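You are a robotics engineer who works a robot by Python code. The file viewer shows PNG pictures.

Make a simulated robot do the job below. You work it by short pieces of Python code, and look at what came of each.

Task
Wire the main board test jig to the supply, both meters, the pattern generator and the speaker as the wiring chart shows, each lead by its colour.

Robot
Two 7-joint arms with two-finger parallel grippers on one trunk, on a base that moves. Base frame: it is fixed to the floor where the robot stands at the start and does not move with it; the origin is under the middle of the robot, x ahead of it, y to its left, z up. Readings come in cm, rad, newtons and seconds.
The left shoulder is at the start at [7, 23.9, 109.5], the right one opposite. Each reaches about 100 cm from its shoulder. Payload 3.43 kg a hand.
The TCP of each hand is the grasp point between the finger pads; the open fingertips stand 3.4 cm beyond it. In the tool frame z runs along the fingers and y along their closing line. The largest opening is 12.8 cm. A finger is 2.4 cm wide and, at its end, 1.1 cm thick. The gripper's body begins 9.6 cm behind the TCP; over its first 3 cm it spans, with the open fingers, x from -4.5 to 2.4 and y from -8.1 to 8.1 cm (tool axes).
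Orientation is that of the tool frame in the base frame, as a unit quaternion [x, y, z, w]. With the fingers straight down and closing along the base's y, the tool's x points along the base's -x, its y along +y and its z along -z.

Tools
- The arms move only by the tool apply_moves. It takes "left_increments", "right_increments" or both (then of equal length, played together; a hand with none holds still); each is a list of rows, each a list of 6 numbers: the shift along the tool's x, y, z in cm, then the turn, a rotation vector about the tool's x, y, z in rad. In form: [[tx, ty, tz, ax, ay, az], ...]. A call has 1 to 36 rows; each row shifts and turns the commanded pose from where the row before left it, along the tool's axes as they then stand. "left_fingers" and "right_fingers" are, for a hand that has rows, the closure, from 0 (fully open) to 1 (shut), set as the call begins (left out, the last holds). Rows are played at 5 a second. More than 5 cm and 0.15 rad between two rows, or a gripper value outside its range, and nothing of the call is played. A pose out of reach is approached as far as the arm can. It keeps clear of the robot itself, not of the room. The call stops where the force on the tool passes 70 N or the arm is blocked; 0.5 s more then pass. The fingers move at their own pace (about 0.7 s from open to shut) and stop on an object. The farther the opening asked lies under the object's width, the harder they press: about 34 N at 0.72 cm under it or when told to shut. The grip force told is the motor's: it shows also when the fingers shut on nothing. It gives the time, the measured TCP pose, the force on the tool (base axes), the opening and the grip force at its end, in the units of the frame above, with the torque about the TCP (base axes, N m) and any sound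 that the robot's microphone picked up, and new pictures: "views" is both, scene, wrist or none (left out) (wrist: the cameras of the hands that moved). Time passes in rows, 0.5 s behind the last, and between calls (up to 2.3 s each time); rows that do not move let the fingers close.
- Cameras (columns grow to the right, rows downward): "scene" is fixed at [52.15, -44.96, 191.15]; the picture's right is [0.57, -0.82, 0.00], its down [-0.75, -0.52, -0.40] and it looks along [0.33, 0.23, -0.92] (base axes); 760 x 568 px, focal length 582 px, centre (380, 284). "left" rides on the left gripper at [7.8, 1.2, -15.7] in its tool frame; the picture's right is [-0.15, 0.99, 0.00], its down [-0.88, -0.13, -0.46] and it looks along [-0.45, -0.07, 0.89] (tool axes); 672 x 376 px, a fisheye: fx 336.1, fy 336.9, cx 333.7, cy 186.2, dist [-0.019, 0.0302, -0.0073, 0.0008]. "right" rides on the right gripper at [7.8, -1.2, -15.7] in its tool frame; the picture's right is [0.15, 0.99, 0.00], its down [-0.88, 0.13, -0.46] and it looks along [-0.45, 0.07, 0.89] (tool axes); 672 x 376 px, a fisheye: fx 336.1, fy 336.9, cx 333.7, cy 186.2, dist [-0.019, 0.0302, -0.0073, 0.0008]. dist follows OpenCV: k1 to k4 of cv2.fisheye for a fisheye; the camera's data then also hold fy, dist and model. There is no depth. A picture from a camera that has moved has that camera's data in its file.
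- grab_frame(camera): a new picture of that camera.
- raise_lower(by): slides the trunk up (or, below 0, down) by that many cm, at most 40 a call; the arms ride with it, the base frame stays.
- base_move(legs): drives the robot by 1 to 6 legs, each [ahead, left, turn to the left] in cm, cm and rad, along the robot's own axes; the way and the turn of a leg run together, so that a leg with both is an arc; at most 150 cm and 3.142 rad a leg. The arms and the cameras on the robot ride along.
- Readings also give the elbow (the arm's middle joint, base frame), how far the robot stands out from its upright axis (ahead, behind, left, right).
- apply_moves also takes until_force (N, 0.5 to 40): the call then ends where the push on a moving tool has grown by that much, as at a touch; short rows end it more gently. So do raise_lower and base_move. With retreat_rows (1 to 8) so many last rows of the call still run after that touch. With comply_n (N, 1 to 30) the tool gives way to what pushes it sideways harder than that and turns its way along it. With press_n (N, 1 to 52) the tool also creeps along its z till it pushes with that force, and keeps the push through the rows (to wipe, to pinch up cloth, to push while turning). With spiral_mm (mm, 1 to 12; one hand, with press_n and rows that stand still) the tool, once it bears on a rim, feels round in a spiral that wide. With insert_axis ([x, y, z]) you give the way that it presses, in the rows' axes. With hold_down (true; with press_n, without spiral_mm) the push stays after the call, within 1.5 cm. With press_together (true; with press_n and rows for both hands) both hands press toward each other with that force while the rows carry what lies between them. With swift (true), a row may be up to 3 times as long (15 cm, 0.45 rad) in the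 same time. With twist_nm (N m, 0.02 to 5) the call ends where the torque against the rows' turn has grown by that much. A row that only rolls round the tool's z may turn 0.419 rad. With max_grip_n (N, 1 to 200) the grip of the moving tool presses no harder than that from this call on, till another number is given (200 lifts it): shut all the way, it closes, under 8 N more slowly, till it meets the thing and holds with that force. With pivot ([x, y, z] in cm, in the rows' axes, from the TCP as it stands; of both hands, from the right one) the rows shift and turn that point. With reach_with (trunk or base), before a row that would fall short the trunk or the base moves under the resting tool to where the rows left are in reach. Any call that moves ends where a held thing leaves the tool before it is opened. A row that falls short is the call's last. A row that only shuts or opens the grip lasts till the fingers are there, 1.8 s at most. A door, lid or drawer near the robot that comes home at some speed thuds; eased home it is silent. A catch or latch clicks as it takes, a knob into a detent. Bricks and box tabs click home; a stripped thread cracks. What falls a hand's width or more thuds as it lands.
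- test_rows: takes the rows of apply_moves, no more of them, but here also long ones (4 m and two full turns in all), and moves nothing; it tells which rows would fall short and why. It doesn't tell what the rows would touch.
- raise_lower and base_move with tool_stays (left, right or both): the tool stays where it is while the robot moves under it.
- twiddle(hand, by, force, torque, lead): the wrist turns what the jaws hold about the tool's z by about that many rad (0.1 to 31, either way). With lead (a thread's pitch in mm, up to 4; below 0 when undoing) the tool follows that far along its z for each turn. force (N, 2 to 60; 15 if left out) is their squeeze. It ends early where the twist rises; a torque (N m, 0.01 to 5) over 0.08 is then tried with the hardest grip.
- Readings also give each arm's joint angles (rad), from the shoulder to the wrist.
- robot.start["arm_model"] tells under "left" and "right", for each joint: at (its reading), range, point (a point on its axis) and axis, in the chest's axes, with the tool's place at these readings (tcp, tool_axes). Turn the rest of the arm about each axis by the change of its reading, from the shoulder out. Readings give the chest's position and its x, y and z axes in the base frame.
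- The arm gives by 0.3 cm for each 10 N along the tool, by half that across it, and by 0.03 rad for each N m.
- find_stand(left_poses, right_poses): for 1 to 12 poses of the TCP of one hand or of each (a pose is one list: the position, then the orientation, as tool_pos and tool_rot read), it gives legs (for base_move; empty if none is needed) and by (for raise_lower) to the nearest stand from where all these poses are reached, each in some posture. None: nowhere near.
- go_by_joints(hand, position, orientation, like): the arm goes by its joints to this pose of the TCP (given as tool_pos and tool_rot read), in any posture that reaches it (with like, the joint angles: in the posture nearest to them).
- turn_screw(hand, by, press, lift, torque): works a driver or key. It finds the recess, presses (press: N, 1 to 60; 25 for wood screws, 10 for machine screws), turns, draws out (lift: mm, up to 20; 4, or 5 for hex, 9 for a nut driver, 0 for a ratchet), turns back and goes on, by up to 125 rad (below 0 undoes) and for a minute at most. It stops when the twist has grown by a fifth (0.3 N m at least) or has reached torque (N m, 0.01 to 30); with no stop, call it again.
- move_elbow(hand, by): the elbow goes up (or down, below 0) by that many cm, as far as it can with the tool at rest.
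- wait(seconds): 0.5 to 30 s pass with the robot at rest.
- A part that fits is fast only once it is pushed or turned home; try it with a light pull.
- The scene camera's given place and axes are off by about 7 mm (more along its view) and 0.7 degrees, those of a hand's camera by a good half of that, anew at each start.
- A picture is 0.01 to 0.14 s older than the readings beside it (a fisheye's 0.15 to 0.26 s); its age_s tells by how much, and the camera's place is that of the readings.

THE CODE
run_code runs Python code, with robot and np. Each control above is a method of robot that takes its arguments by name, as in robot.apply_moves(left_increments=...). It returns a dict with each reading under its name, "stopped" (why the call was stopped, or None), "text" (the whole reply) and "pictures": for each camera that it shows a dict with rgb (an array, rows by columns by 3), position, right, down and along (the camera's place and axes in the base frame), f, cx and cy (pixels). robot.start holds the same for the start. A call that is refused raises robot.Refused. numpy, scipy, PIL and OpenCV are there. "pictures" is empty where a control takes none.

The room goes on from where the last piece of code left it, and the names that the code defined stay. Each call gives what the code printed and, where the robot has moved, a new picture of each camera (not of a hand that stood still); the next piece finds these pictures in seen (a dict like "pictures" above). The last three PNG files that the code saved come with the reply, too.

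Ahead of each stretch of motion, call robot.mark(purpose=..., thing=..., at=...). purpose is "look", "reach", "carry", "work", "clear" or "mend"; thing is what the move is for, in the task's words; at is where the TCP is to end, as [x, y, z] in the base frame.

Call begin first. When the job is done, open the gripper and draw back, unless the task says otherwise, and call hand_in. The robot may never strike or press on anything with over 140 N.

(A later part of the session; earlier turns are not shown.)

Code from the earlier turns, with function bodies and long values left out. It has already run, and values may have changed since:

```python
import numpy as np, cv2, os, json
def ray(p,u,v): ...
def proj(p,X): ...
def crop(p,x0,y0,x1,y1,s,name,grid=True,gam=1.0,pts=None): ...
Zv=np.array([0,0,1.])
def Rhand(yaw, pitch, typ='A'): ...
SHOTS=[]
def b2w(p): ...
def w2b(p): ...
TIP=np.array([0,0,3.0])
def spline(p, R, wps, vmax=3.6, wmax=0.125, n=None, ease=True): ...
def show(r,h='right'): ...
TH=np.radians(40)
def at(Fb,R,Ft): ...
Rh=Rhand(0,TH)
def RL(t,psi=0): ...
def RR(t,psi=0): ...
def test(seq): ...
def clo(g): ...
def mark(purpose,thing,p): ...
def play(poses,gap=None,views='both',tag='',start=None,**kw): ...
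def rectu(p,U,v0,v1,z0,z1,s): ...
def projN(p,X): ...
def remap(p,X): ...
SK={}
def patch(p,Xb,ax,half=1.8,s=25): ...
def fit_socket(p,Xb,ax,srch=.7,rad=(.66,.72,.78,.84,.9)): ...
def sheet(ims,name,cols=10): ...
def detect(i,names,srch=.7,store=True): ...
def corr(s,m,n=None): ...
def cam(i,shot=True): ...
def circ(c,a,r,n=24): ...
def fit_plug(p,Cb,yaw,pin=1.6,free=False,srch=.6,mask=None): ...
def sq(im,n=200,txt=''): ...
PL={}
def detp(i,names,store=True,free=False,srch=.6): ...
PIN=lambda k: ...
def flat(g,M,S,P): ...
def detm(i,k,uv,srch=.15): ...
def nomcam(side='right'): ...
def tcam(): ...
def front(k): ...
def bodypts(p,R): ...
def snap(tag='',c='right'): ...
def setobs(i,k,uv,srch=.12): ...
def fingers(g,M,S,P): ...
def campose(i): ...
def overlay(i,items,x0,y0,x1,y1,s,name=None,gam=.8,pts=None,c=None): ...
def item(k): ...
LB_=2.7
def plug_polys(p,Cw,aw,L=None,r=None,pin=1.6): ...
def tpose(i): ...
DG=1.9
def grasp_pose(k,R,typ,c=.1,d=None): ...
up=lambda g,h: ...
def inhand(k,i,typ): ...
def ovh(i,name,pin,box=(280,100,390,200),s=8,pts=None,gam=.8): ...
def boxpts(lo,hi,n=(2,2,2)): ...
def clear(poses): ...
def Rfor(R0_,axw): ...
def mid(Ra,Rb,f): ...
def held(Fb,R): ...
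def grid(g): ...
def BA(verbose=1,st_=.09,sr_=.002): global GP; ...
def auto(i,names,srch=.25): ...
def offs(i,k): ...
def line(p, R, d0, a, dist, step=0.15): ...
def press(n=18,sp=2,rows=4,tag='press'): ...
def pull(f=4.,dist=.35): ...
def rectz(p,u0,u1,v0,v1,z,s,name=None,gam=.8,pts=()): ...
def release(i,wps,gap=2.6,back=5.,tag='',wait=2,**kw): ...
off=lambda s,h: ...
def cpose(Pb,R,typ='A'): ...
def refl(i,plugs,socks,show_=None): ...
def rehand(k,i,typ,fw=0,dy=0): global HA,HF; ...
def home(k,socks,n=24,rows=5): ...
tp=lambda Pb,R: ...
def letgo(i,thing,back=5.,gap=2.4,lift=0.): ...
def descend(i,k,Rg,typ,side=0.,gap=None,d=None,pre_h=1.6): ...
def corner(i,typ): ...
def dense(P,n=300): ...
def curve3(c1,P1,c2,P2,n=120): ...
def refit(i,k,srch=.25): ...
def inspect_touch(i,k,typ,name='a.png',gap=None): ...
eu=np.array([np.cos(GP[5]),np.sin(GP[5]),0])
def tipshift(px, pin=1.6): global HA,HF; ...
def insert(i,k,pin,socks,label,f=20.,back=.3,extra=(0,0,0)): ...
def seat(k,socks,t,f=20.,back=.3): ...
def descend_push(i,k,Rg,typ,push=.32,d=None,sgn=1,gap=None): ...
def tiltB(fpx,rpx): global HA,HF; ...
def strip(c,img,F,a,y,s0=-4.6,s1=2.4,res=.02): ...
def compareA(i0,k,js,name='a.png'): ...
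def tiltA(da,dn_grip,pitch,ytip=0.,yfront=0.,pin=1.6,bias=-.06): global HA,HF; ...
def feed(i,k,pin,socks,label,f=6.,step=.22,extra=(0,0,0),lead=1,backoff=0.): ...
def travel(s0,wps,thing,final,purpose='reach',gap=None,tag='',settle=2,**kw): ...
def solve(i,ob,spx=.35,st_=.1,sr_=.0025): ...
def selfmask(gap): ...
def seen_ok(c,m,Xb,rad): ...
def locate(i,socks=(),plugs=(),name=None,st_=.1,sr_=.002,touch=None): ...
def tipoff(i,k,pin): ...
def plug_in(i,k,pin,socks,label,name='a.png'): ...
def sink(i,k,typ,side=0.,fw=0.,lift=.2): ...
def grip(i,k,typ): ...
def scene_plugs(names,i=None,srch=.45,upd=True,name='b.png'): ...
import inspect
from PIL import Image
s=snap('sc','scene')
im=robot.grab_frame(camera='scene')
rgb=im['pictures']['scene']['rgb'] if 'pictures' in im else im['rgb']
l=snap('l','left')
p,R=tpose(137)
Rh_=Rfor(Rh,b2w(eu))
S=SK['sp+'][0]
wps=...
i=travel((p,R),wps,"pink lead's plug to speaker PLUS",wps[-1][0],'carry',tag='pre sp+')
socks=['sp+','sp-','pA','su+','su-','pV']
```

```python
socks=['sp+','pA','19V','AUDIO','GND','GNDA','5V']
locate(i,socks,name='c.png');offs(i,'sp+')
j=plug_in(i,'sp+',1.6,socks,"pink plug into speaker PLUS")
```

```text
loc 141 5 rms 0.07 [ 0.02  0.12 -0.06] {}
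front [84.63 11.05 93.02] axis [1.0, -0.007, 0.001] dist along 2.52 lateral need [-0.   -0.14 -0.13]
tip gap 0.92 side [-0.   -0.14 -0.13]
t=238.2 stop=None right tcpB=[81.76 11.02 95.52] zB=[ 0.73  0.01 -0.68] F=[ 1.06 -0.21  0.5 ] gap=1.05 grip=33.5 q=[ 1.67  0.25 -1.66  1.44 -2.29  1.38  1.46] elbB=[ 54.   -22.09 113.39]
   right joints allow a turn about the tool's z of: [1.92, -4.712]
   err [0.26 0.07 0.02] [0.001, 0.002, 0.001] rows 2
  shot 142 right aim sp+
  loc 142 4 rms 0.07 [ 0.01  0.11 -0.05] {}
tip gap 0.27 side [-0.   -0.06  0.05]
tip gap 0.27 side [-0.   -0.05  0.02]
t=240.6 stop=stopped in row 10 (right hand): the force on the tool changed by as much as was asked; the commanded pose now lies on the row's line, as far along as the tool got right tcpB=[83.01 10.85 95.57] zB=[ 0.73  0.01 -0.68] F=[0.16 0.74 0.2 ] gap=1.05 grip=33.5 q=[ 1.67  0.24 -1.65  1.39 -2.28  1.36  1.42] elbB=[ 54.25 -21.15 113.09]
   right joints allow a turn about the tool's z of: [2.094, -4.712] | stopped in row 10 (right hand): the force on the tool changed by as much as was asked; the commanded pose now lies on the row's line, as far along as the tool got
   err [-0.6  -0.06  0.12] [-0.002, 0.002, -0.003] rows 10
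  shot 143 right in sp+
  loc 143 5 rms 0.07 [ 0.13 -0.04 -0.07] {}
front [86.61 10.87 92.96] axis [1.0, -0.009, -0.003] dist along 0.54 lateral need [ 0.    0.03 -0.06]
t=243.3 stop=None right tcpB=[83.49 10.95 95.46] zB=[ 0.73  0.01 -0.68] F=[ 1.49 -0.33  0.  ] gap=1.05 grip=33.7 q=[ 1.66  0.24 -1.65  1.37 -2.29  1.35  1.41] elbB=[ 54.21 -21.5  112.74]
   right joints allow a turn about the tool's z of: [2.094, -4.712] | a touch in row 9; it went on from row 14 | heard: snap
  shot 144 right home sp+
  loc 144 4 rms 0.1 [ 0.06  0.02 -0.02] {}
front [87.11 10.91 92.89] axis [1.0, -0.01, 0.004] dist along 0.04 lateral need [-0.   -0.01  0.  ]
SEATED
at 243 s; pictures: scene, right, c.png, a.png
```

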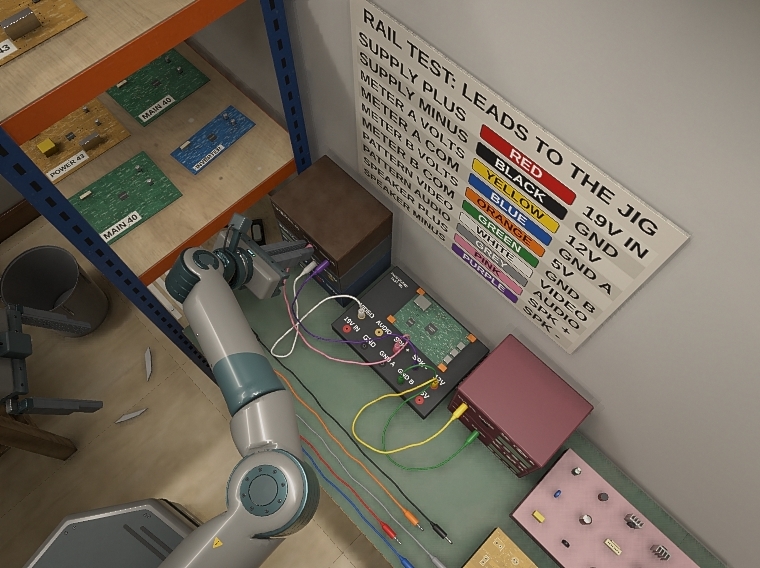

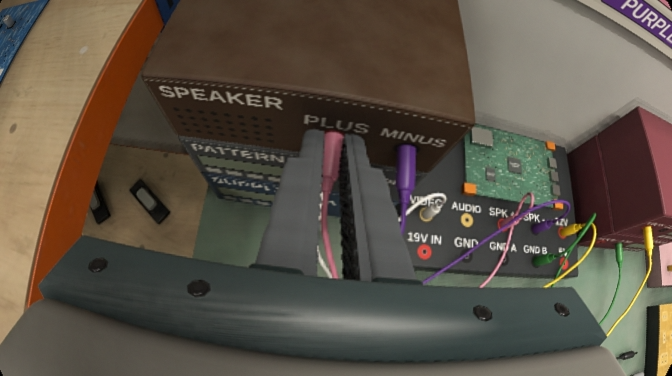

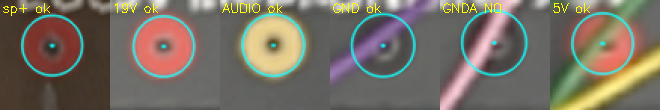

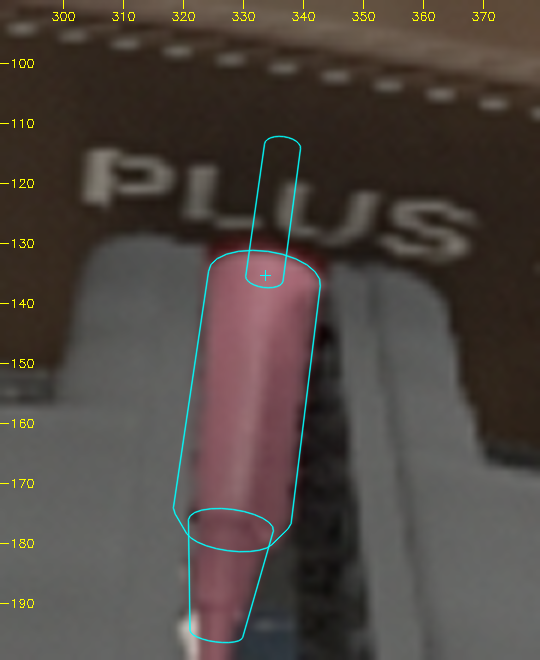

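```python
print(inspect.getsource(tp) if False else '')
k='blackL';Rg=Rhand(PL[k][1],TH,'A');G=grasp_pose(k,Rg,'A',c=0);pre=(G[0]+b2w([0,-.3,2.8]),Rg)
p,R=tpose(j);e0=(p-R[:,2]*5.5,R)
print(w2b(e0[0]),w2b(pre[0]),w2b(tp([72,12,92],R)[0]))
wps=[tp([72.5,11.5,95.],mid(R,Rg,.3)),tp([69.,10.,86.],mid(R,Rg,.85)),pre]
print(clear(spline(*e0,wps)))
e=letgo(j,"pink lead's plug",back=5.5)
i=travel(e,wps,"black lead's left plug",G[0],gap=1.8,tag='pre blackL')
locate(i,['su+','su-','19V'],['blackL','orangeL','redL','blueL'],name='c.png');refit(i,k)
overlay(i,[item(k)],240,80,430,230,6,'a.png')
```

```text
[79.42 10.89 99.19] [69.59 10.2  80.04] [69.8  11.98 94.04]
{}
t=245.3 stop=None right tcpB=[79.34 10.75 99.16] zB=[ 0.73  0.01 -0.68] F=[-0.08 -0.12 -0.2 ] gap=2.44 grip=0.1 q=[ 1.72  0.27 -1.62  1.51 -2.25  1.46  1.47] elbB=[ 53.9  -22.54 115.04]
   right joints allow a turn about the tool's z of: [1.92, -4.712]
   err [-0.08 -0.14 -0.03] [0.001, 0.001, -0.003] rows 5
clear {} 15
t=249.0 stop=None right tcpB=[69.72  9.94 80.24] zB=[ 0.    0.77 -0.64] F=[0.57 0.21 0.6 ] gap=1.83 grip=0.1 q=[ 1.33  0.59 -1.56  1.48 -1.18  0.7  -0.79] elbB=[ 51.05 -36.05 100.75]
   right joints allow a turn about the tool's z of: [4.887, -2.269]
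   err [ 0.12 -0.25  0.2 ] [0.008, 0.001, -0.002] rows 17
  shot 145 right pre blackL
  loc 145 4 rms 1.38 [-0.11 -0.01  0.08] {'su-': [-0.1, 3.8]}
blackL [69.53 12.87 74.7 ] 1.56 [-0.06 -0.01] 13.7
at 249 s; pictures: scene, right, c.png, a.png
```

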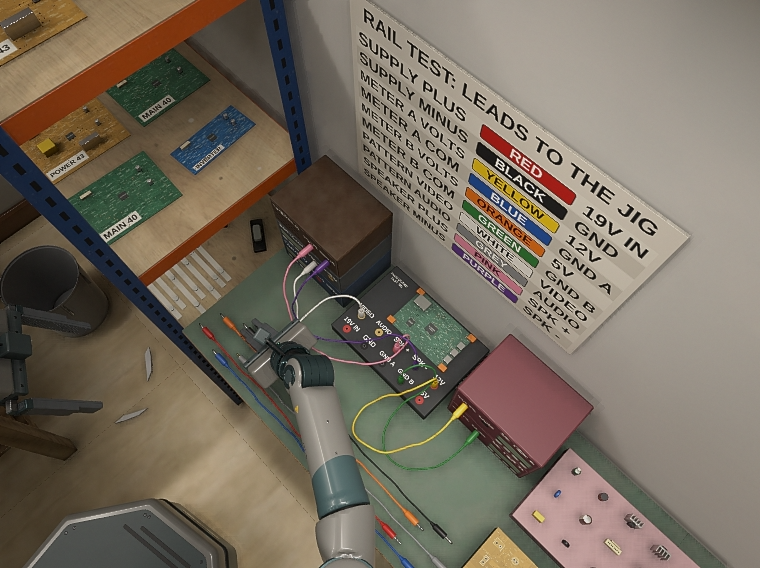

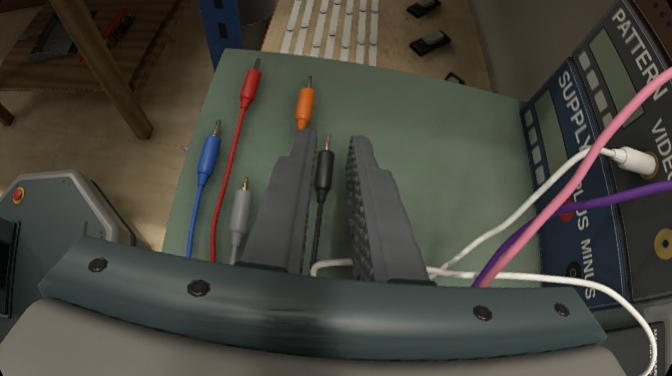

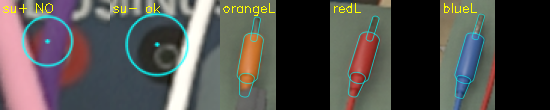

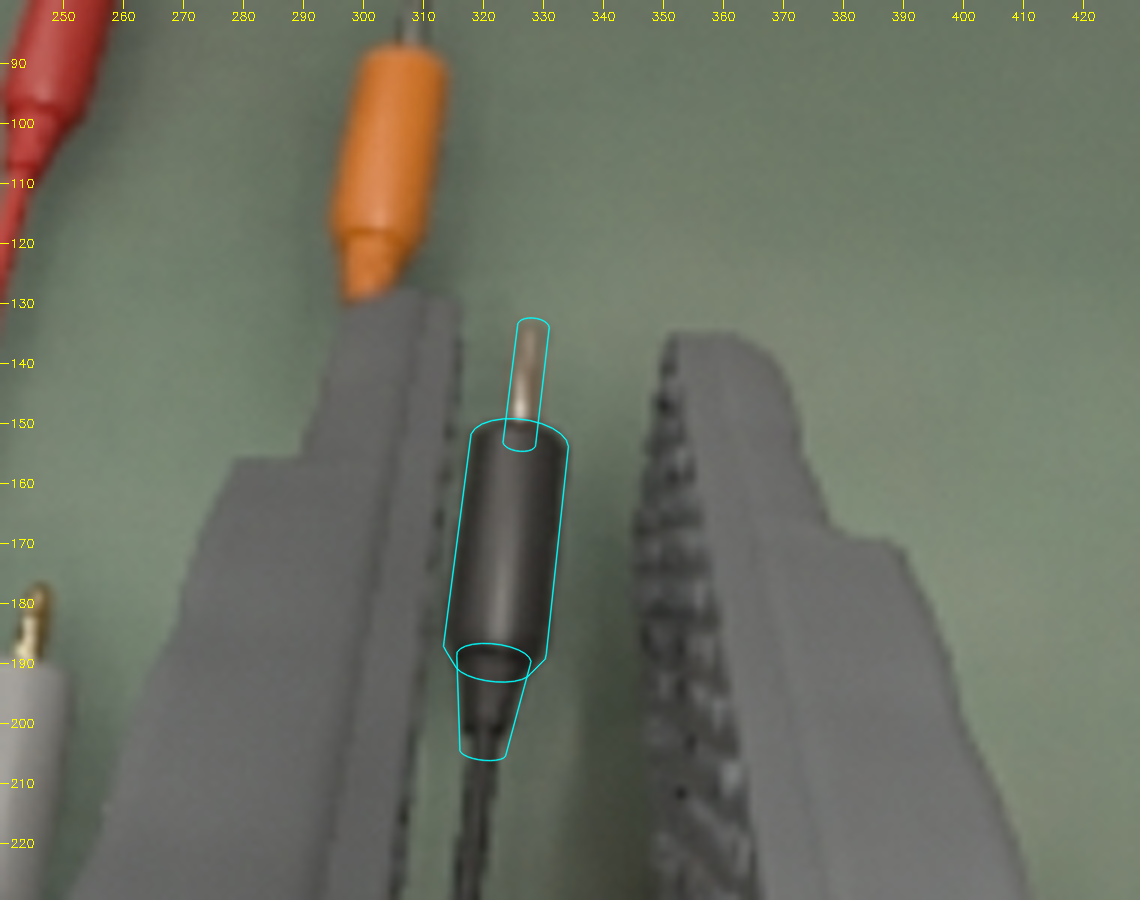

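```python
locate(i,[],['orangeL','redL','blueL','blackL']);refit(i,k)
```

```text
loc 145 3 rms 0.17 [-0.07 -0.03 -0.03] {}
blackL [69.57 12.89 74.7 ] 1.565 [0.04 0.03] 13.7
(p, u0, u1, v0, v1, z, s, name=None, gam=0.8, pts=())
at 249 s; pictures: none, as the robot has not moved
```

```python
c=cam(137);c=dict(c);c['rgb']=SHOTS[137]['rgb']
a=rectz(c,59,74,6,22,74.5,45,'a.png',pts=[PL['blackL'][0],(67.6,12.3,0)])
c=dict(cam(i));c['rgb']=SHOTS[i]['rgb']
a=rectz(c,59,78,2,22,74.5,40,'b.png',pts=[PL['blackL'][0],PL['greyL'][0]])
```

```text
at 249 s; pictures: a.png, b.png
```

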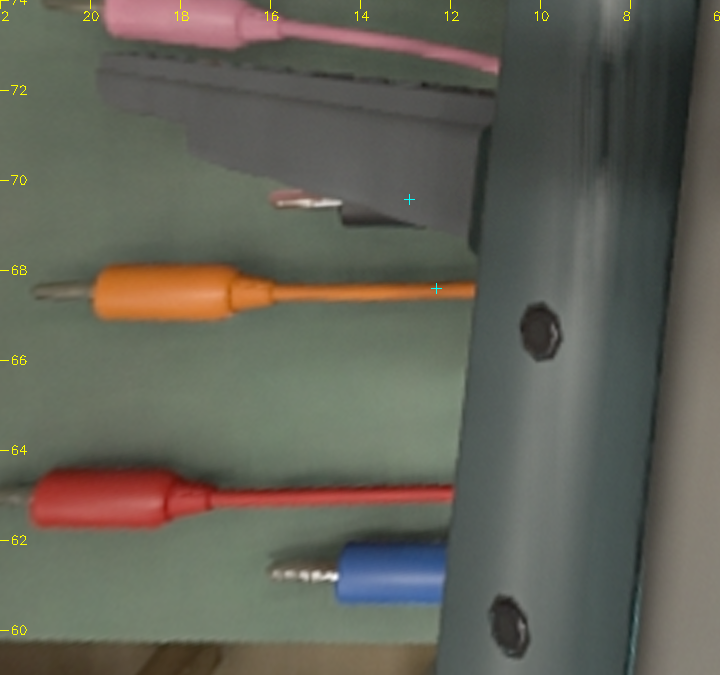

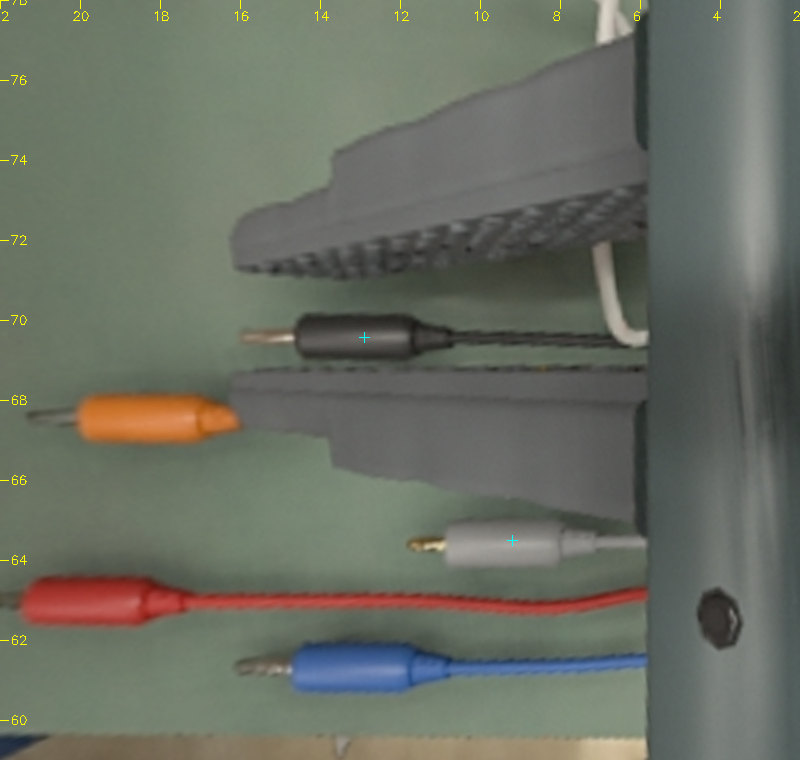

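```python
Rg=Rhand(PL[k][1],TH,'A')
i=descend(i,k,Rg,'A',side=.14,gap=1.62,d=1.87)
locate(i,[],['orangeL','redL','blueL'],touch=None)
print(inspect_touch(i,k,'A','a.png'))
```

```text
t=252.2 stop=stopped in row 10 (right hand): the force on the tool changed by as much as was asked; the commanded pose now lies on the row's line, as far along as the tool got right tcpB=[69.77 10.74 77.15] zB=[ 0.01  0.77 -0.64] F=[-0.42  1.14  0.1 ] gap=1.65 grip=0.3 q=[ 1.29  0.56 -1.56  1.44 -1.2   0.67 -0.81] elbB=[ 51.08 -35.24  98.98]
   right joints allow a turn about the tool's z of: [5.061, -2.269] | stopped in row 10 (right hand): the force on the tool changed by as much as was asked; the commanded pose now lies on the row's line, as far along as the tool got
   err [0.07 0.2  0.31] [0.001, -0.001, -0.003] rows 10
  shot 146 right touch blackL
  loc 146 3 rms 0.17 [-0.04  0.08 -0.03] {}
corner [69.68 12.57 73.98] above mat -0.16
d 1.68 side -0.11
-0.15740936746539091
at 252 s; pictures: scene, right, a.png
```

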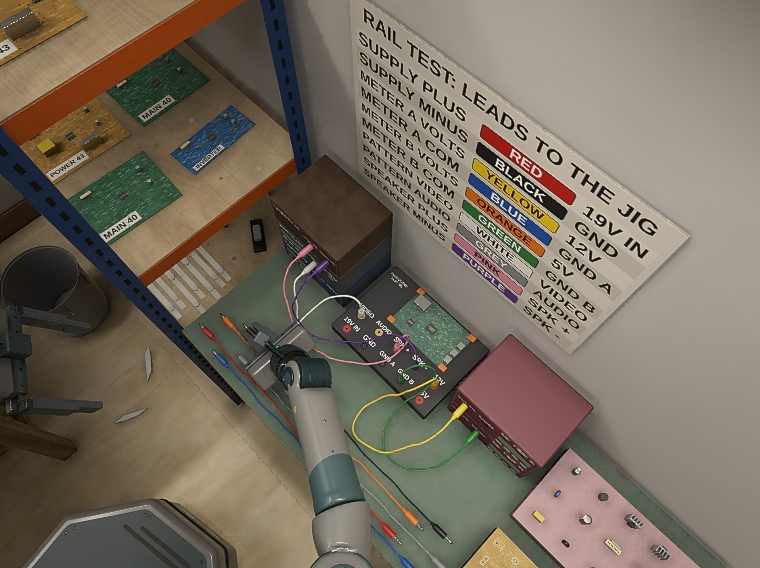

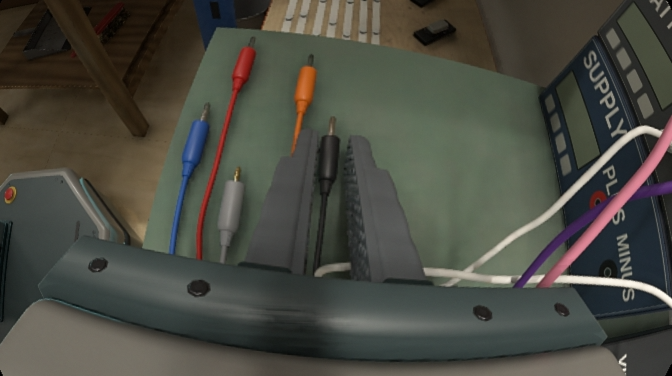

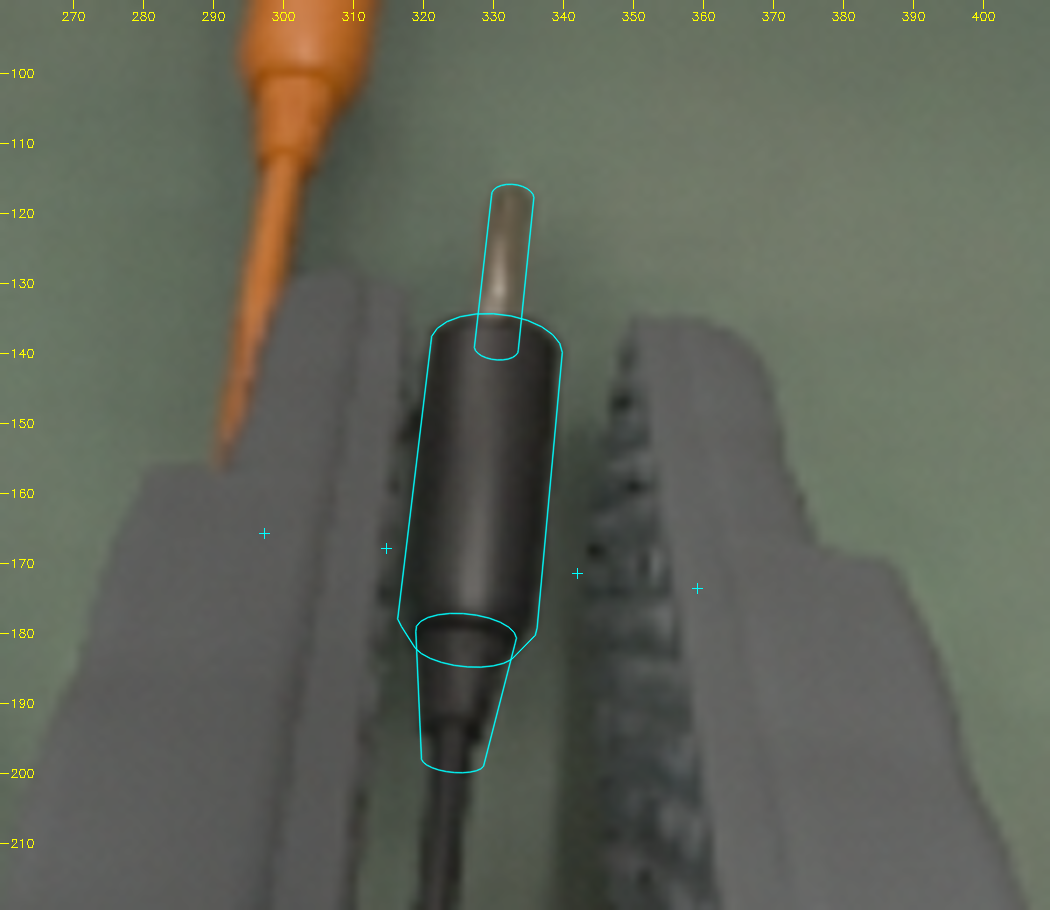

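```python
locate(i,[],['orangeL','redL','blueL'],touch='A');refit(i,k);it=i
j=grip(i,k,'A');compareA(i,k,[j],'a.png');ovh(j,'b.png',1.6)
```

```text
loc 146 3 rms 0.15 [-0.03  0.09 -0.09] {}
blackL [69.57 12.9  74.7 ] 1.565 [-0.    0.01] 10.9
t=253.2 stop=None right tcpB=[69.67 10.58 77.2 ] zB=[ 0.01  0.77 -0.64] F=[-1.18  1.4   1.  ] gap=1.05 grip=34.4 q=[ 1.29  0.56 -1.56  1.44 -1.19  0.67 -0.81] elbB=[ 51.07 -35.35  98.87]
   right joints allow a turn about the tool's z of: [5.061, -2.269]
   err [-0.01 -0.12  0.06] [0.004, 0.001, -0.001] rows 3
  shot 147 right grip blackL
HF [0.42 0.   4.29] [ 0.64 -0.    0.77]
at 253 s; pictures: scene, right, a.png, b.png
```

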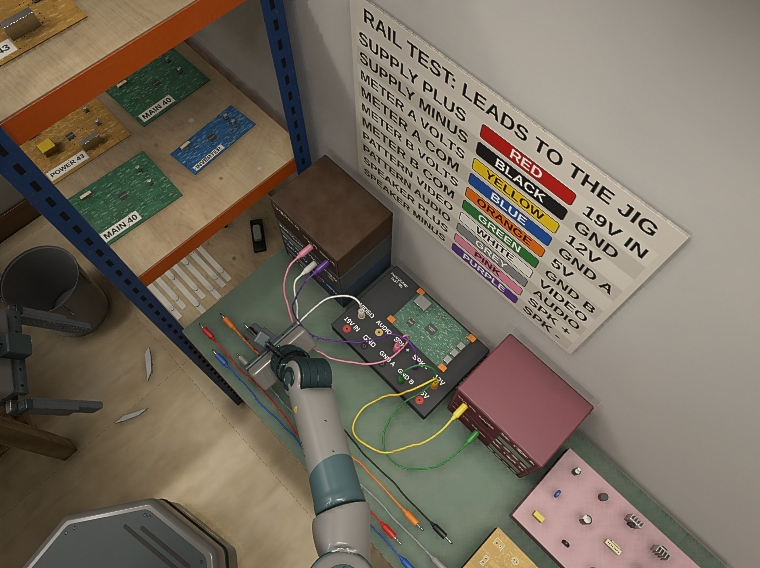

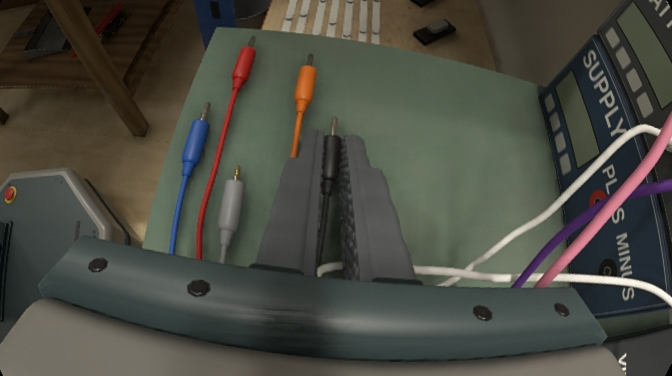

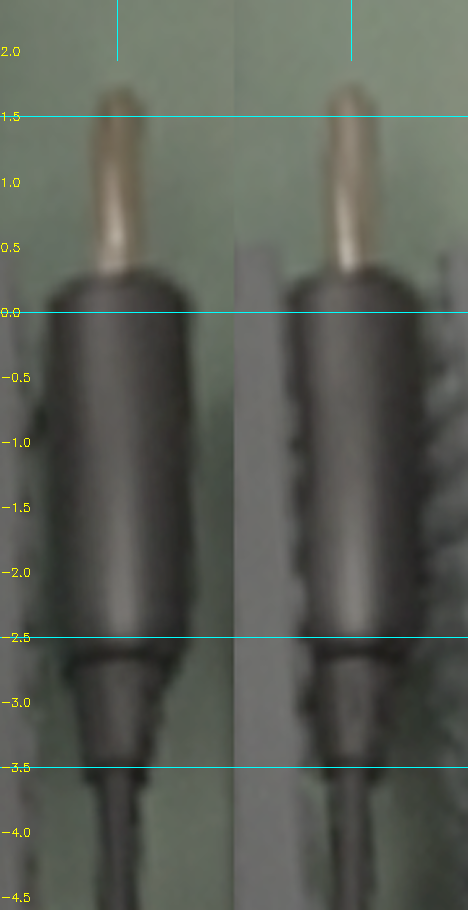

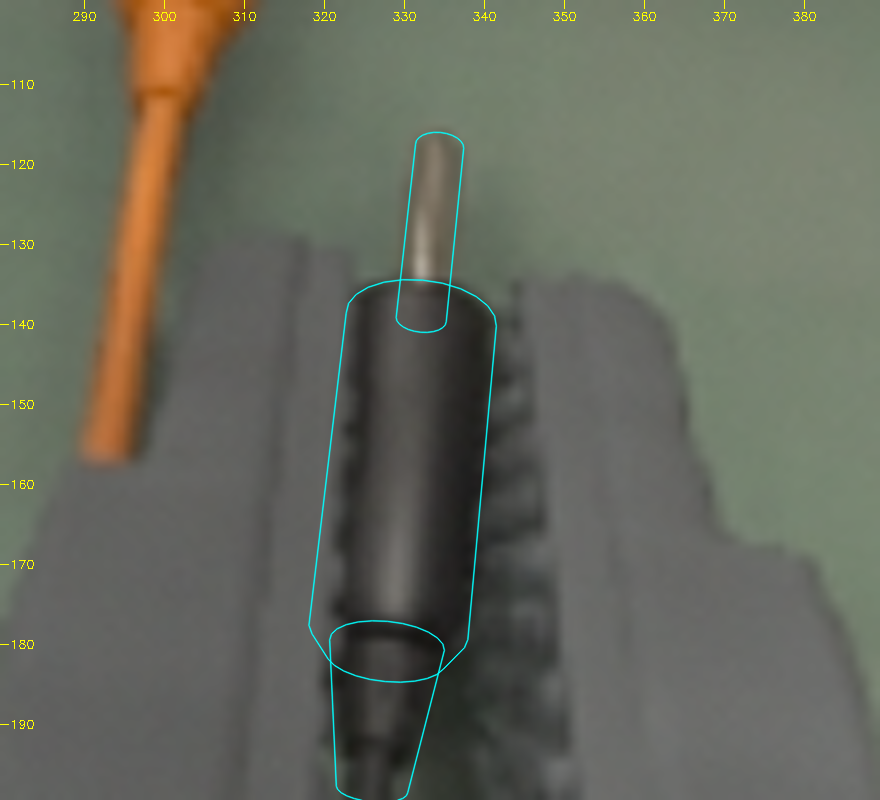

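```python
tiltA(0.02,0.,0.,0.,0.)
s=snap('sc','scene');l=snap('l','left')
crop(SHOTS[s]['rgb'] if 0 else s,230,230,430,400,5,'a.png') if 0 else None
```

```text
HF [0.38 0.   4.34] [0.64 0.   0.77]
  shot 148 scene sc
  shot 149 left l
(p, x0, y0, x1, y1, s, name, grid=True, gam=1.0, pts=None)
at 253 s; pictures: none, as the robot has not moved
```

```python
crop(SHOTS[s],240,230,430,390,6,'a.png',gam=.8)
crop(SHOTS[l],280,130,450,290,6,'b.png',gam=.8)
crop(SHOTS[145],300,60,672,376,3,'c.png',gam=.8);pass
```

```text
at 253 s; pictures: a.png, b.png, c.png
```

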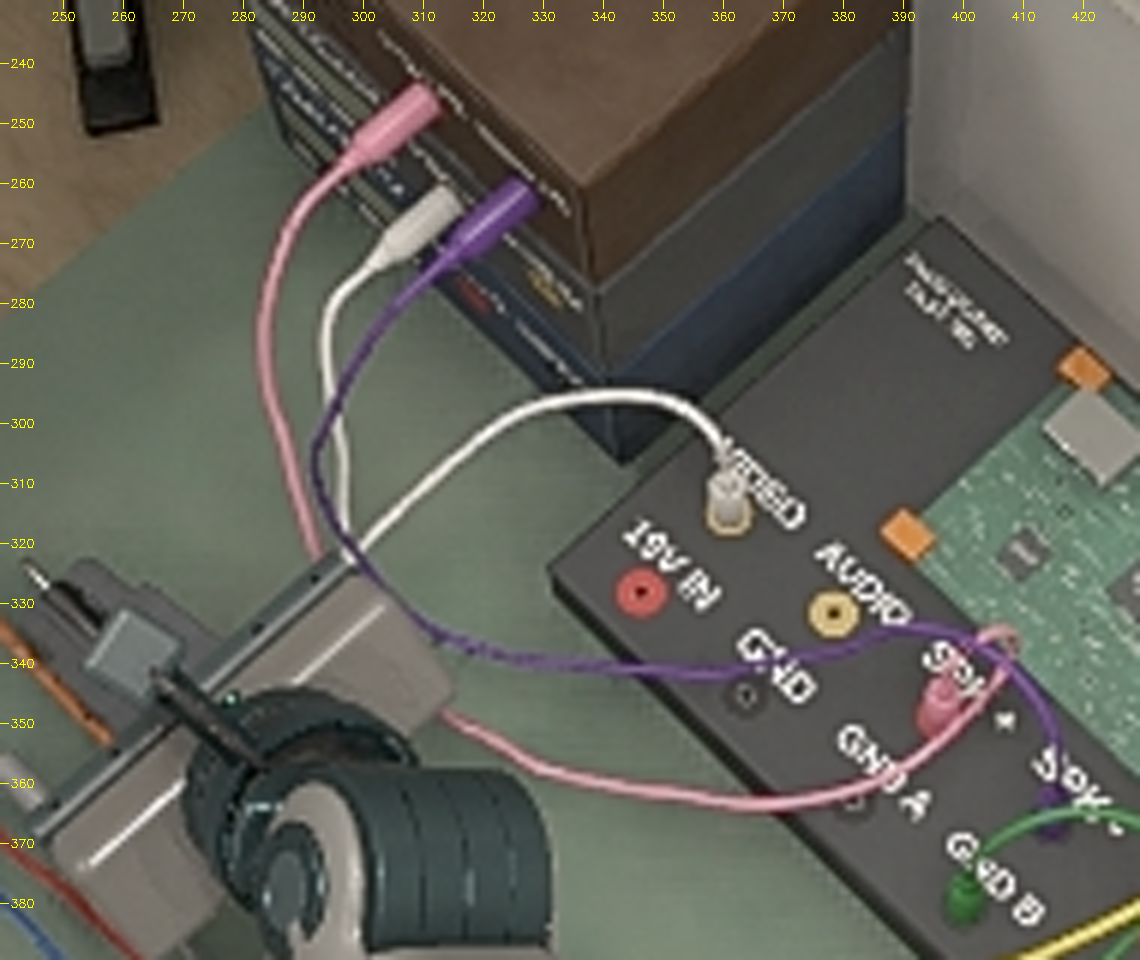

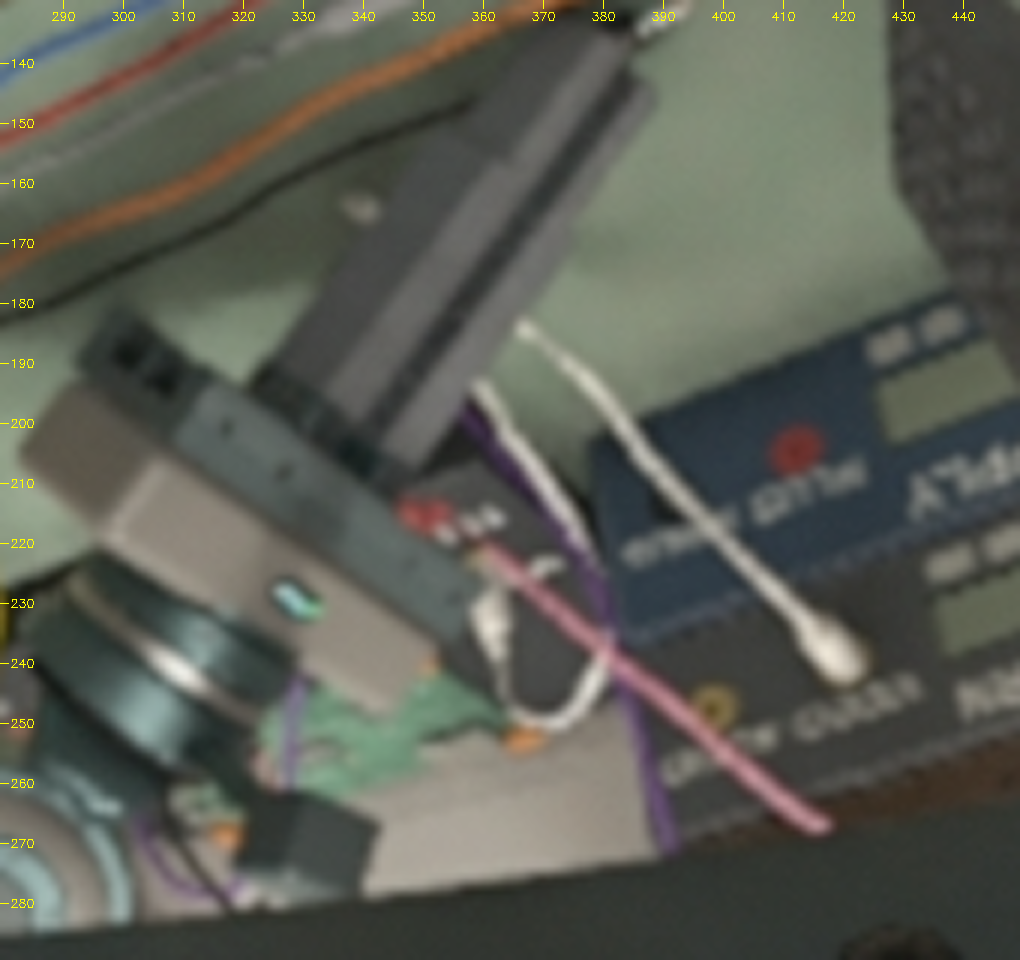

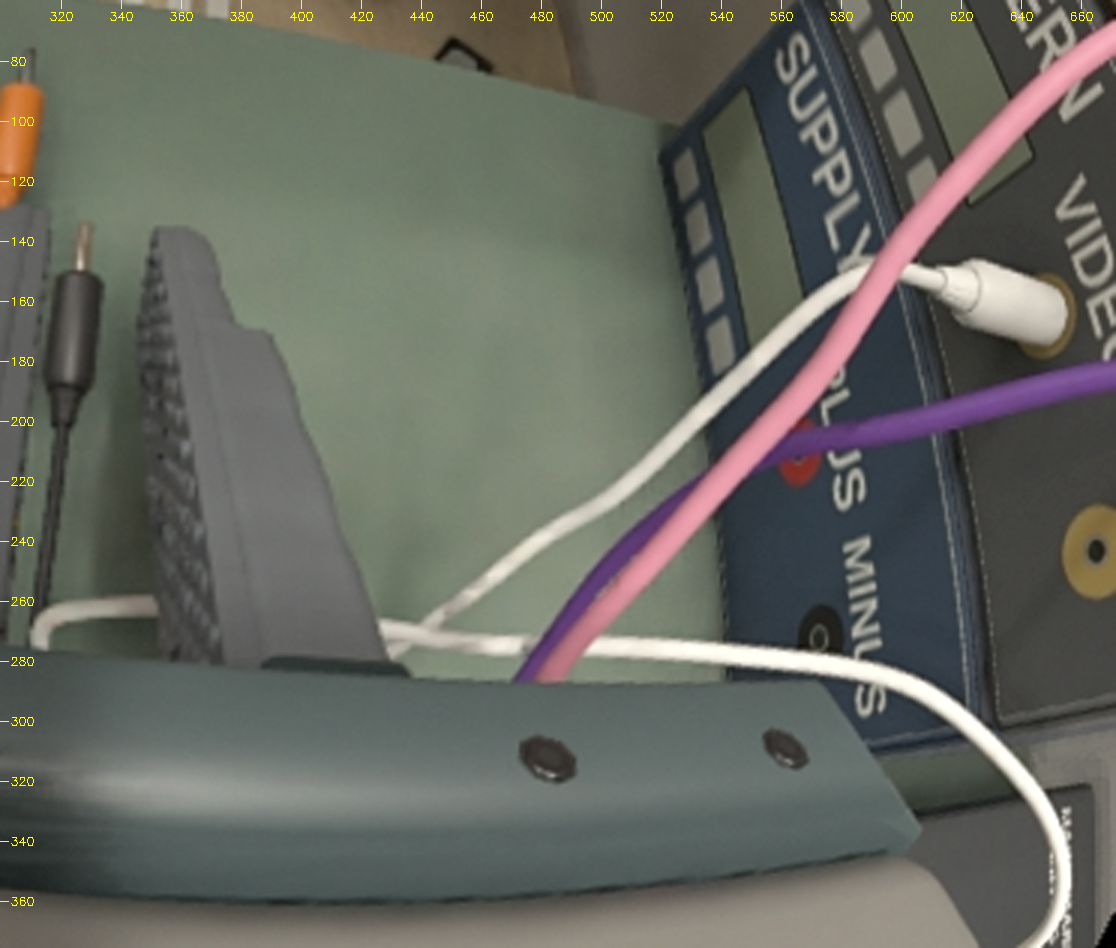

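```python
print([n for n in ['ray','unproj','projN','proj'] if n in globals()])
def dense(P,n=20):
    P=np.array(P,float);return np.vstack([np.linspace(a,b,n,endpoint=False) for a,b in zip(P[:-1],P[1:])]+[P[-1:]])
def tri_lead(c1,P1,c2,P2,zr=(74,96)):
    D=dense(P2);out=[]
    for q in P1:
        d=ray(c1,q);o=np.array(c1['position']);ts=np.arange(3,140,.1);X=o+ts[:,None]*d;X=X[(X[:,2]>zr[0])&(X[:,2]<zr[1])]
        U=projN(c2,X);e=np.linalg.norm(U[:,None]-D[None],axis=2).min(1);m=e.argmin();out.append(np.r_[w2b(X[m]),e[m]])
    return np.round(np.array(out),1)
```

```text
['ray', 'projN', 'proj']
at 253 s; pictures: none, as the robot has not moved
```

```python
def tri_lead(c1,P1,c2,P2,zr=(74,96)):
    D=dense(P2);out=[]
    for q in P1:
        o,d=ray(c1,*q);ts=np.arange(3,140,.1);X=o+ts[:,None]*d;X=X[(X[:,2]>zr[0])&(X[:,2]<zr[1])]
        U=projN(c2,X);e=np.linalg.norm(U[:,None]-D[None],axis=2).min(1);m=e.argmin();out.append(np.r_[w2b(X[m]),e[m]])
    return np.round(np.array(out),1)
print('white pV');print(tri_lead(cam(145),[(600,149),(570,163),(535,195),(505,225),(470,248),(442,268)],cam(s),[(302,273),(295,280),(294,290),(296,305),(297,320),(293,335),(285,350)]))
print('white VIDEO');print(tri_lead(cam(145),[(652,350),(630,305),(600,286),(540,278),(480,274),(430,268),(350,261),(315,266)],cam(s),[(360,304),(352,297),(340,295),(325,299),(310,311),(298,322),(285,336),(274,351)]))
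print('purple');print(tri_lead(cam(145),[(670,184),(620,196),(570,206),(530,222),(500,250),(475,285)],cam(s),[(313,273),(303,284),(295,298),(292,310),(297,322),(310,334),(325,339),(360,342)]))
print('pink');print(tri_lead(cam(145),[(668,72),(630,105),(595,147),(565,193),(520,243),(483,285)],cam(s),[(297,257),(288,266),(284,280),(284,295),(289,312),(292,321),(300,337),(314,348),(330,358)]))
```

```text
white pV
[[82.5 10.9 85.6  0.1]
 [81.1 10.5 84.5  0.1]
 [80.   9.4 82.6  0.3]
 [78.9  8.2 81.1  0.1]
 [78.1  7.5 78.5  0.3]
 [76.6  6.3 77.9  0. ]]
white VIDEO
[[87.8  0.7 83.7  0.1]
 [85.2  3.4 83.9  0. ]
 [83.6  4.6 83.2  0. ]
 [80.4  5.3 81.9  0.1]
 [77.4  5.6 80.7  0.1]
 [75.4  6.1 78.8  0.2]
 [71.8  7.  74.3  0.3]
 [69.6  6.2 76.   2.8]]
purple
[[80.2  6.9 90.   0.1]
 [78.7  6.8 88.7  0.1]
 [78.5  7.3 86.3  0. ]
 [77.6  7.1 84.7  0.1]
 [77.1  6.3 83.   0.3]
 [76.9  5.  81.1  0.3]]
pink
[[79.7 10.1 91.7  0.1]
 [78.4  9.2 90.3  0.2]
 [77.4  8.1 89.   0.3]
 [76.8  7.  87.7  0.4]
 [76.1  5.8 85.8  0.1]
 [75.6  4.6 83.9  0.3]]
at 253 s; pictures: none, as the robot has not moved
```

```python
p,R=tpose(it);Rh_=Rfor(Rh,b2w(eu));S=SK['su-'][0]
wps=[(p+Zv*1.8+b2w([0,-.5,0]),R),held([73.,11.5,78.3],mid(R,Rh_,.55)),held([78.,10.8,78.2],mid(R,Rh_,.95)),held([82.3,9.,78.1],Rh_),held(S-eu*2.4,Rh_)]
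i=travel((p,R),wps,"black lead's plug to supply MINUS",wps[-1][0],'carry',tag='pre su-',vmax=2.6)
socks=['su-','su+','pA','19V','AUDIO','GND','GNDA']
locate(i,socks,name='c.png');offs(i,'su-');ovh(i,'a.png',1.6,box=(260,50,410,200),s=6,pts=[proj(cam(i),b2w(S))])
```

```text
clear {} 18
t=257.4 stop=None right tcpB=[81.19  6.29 80.34] zB=[ 0.76 -0.01 -0.65] F=[ 0.16  0.23 -0.1 ] gap=1.05 grip=33.7 q=[ 1.25  0.34 -1.46  1.51 -2.73  1.41  1.44] elbB=[ 52.43 -25.74  96.91]
   right joints allow a turn about the tool's z of: [1.745, -5.061]
   err [ 0.05 -0.07 -0.09] [-0.005, 0.005, 0.001] rows 20
  shot 150 right pre su-
  loc 150 3 rms 0.11 [ 0.02 -0.02  0.02] {}
front [84.74  6.3  77.83] axis [1.0, -0.007, -0.002] dist along 2.37 lateral need [0.   0.02 0.1 ]
at 257 s; pictures: scene, right, c.png, a.png
```

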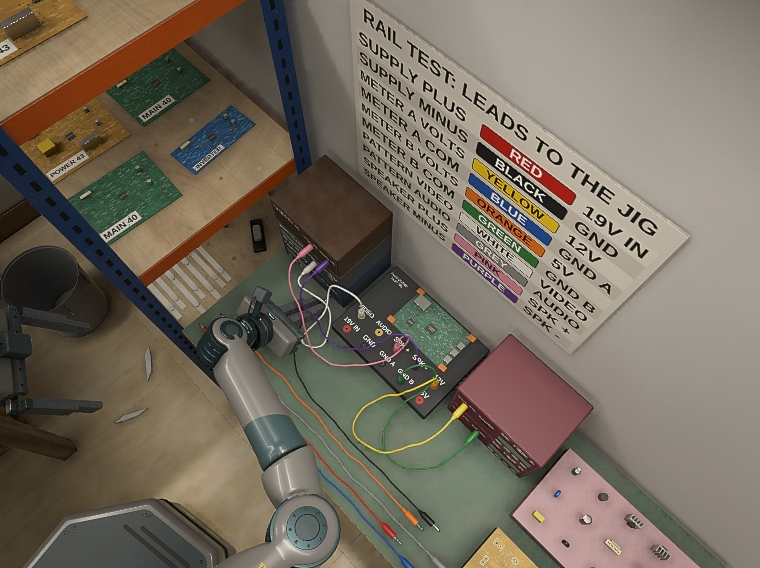

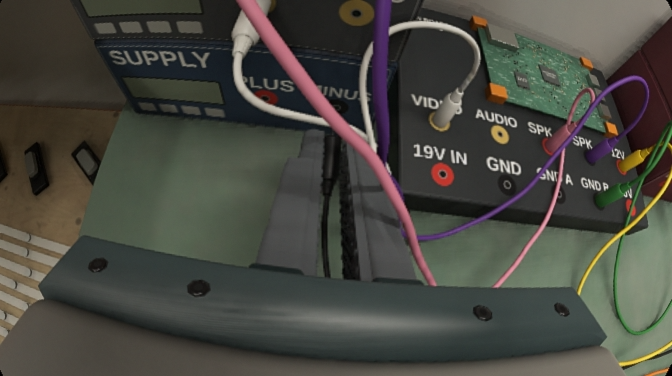

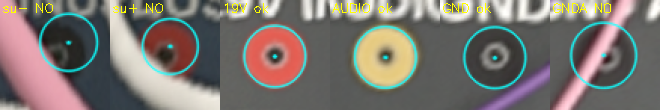

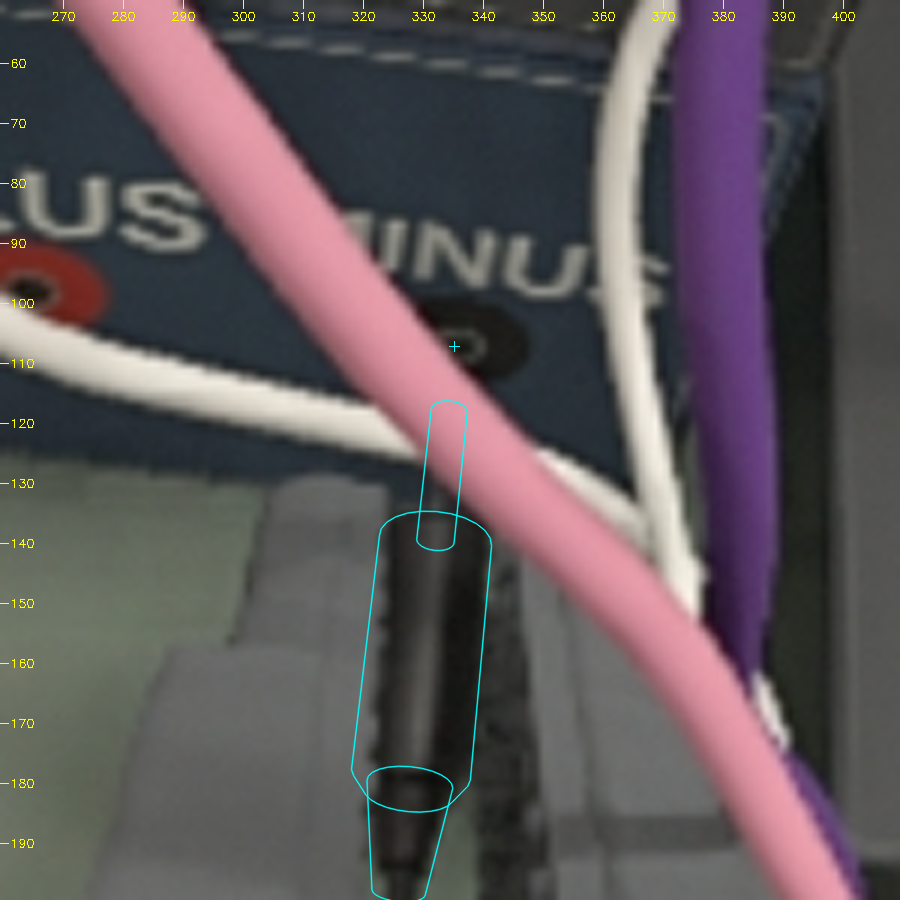

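```python
socks=['19V','AUDIO','GND']
j=plug_in(i,'su-',1.6,socks,"black plug into supply MINUS")
```

```text
tip gap 0.77 side [0.   0.02 0.1 ]
tip gap 0.77 side [0.   0.02 0.08]
t=260.1 stop=stopped in row 10 (right hand): the force on the tool changed by as much as was asked; the commanded pose now lies on the row's line, as far along as the tool got right tcpB=[83.03  6.39 80.3 ] zB=[ 0.76 -0.01 -0.65] F=[0.32 2.1  0.7 ] gap=1.05 grip=33.7 q=[ 1.26  0.32 -1.45  1.44 -2.72  1.36  1.4 ] elbB=[ 52.97 -25.07  97.61]
   right joints allow a turn about the tool's z of: [1.745, -5.061] | stopped in row 10 (right hand): the force on the tool changed by as much as was asked; the commanded pose now lies on the row's line, as far along as the tool got
   err [-0.44  0.04 -0.11] [0.002, 0.003, -0.001] rows 10
  shot 151 right in su-
  loc 151 3 rms 0.09 [ 0.04 -0.01 -0.05] {}
front [86.62  6.32 77.96] axis [1.0, -0.007, -0.001] dist along 0.49 lateral need [-0.   -0.01 -0.03]
t=262.9 stop=None right tcpB=[83.58  6.37 80.25] zB=[ 0.76 -0.01 -0.65] F=[1.8  1.26 1.7 ] gap=1.05 grip=33.9 q=[ 1.26  0.32 -1.44  1.43 -2.72  1.34  1.4 ] elbB=[ 52.37 -24.63  97.23]
   right joints allow a turn about the tool's z of: [1.745, -5.061] | a touch in row 8; it went on from row 14 | heard: snap
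  shot 152 right home su-
  loc 152 3 rms 0.11 [-0.06  0.09 -0.01] {}
front [87.13  6.35 77.91] axis [1.0, -0.008, -0.0] dist along -0.02 lateral need [-0.   -0.04  0.02]
SEATED
at 263 s; pictures: scene, right, a.png
```

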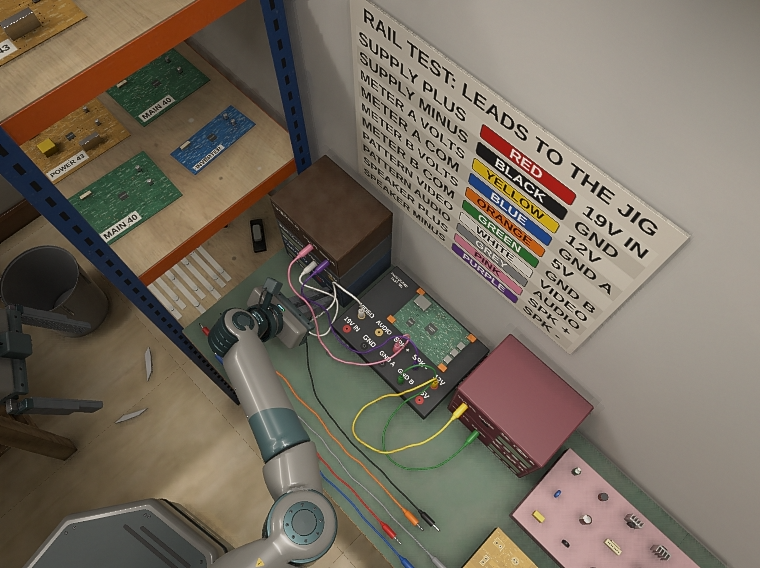

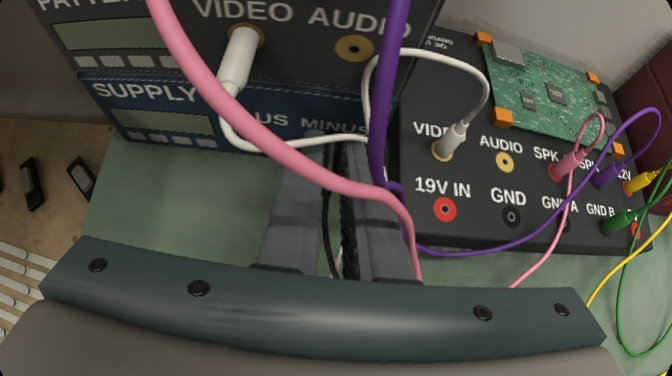

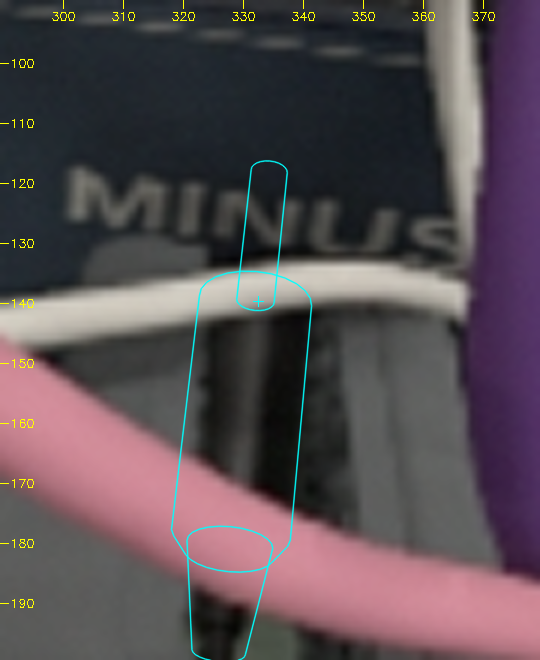

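```python
s=snap('sc','scene')
c=dict(cam(s));c['rgb']=SHOTS[s]['rgb']
rectz(c,57,80,-50,-20,74.7,30,'a.png',pts=[PL[q][0] for q in ['blackR','orangeR','greyR','redR','blueR']])
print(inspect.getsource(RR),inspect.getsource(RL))
```

```text
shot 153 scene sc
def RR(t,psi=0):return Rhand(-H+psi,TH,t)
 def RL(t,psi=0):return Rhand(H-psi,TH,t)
at 263 s; pictures: a.png
```

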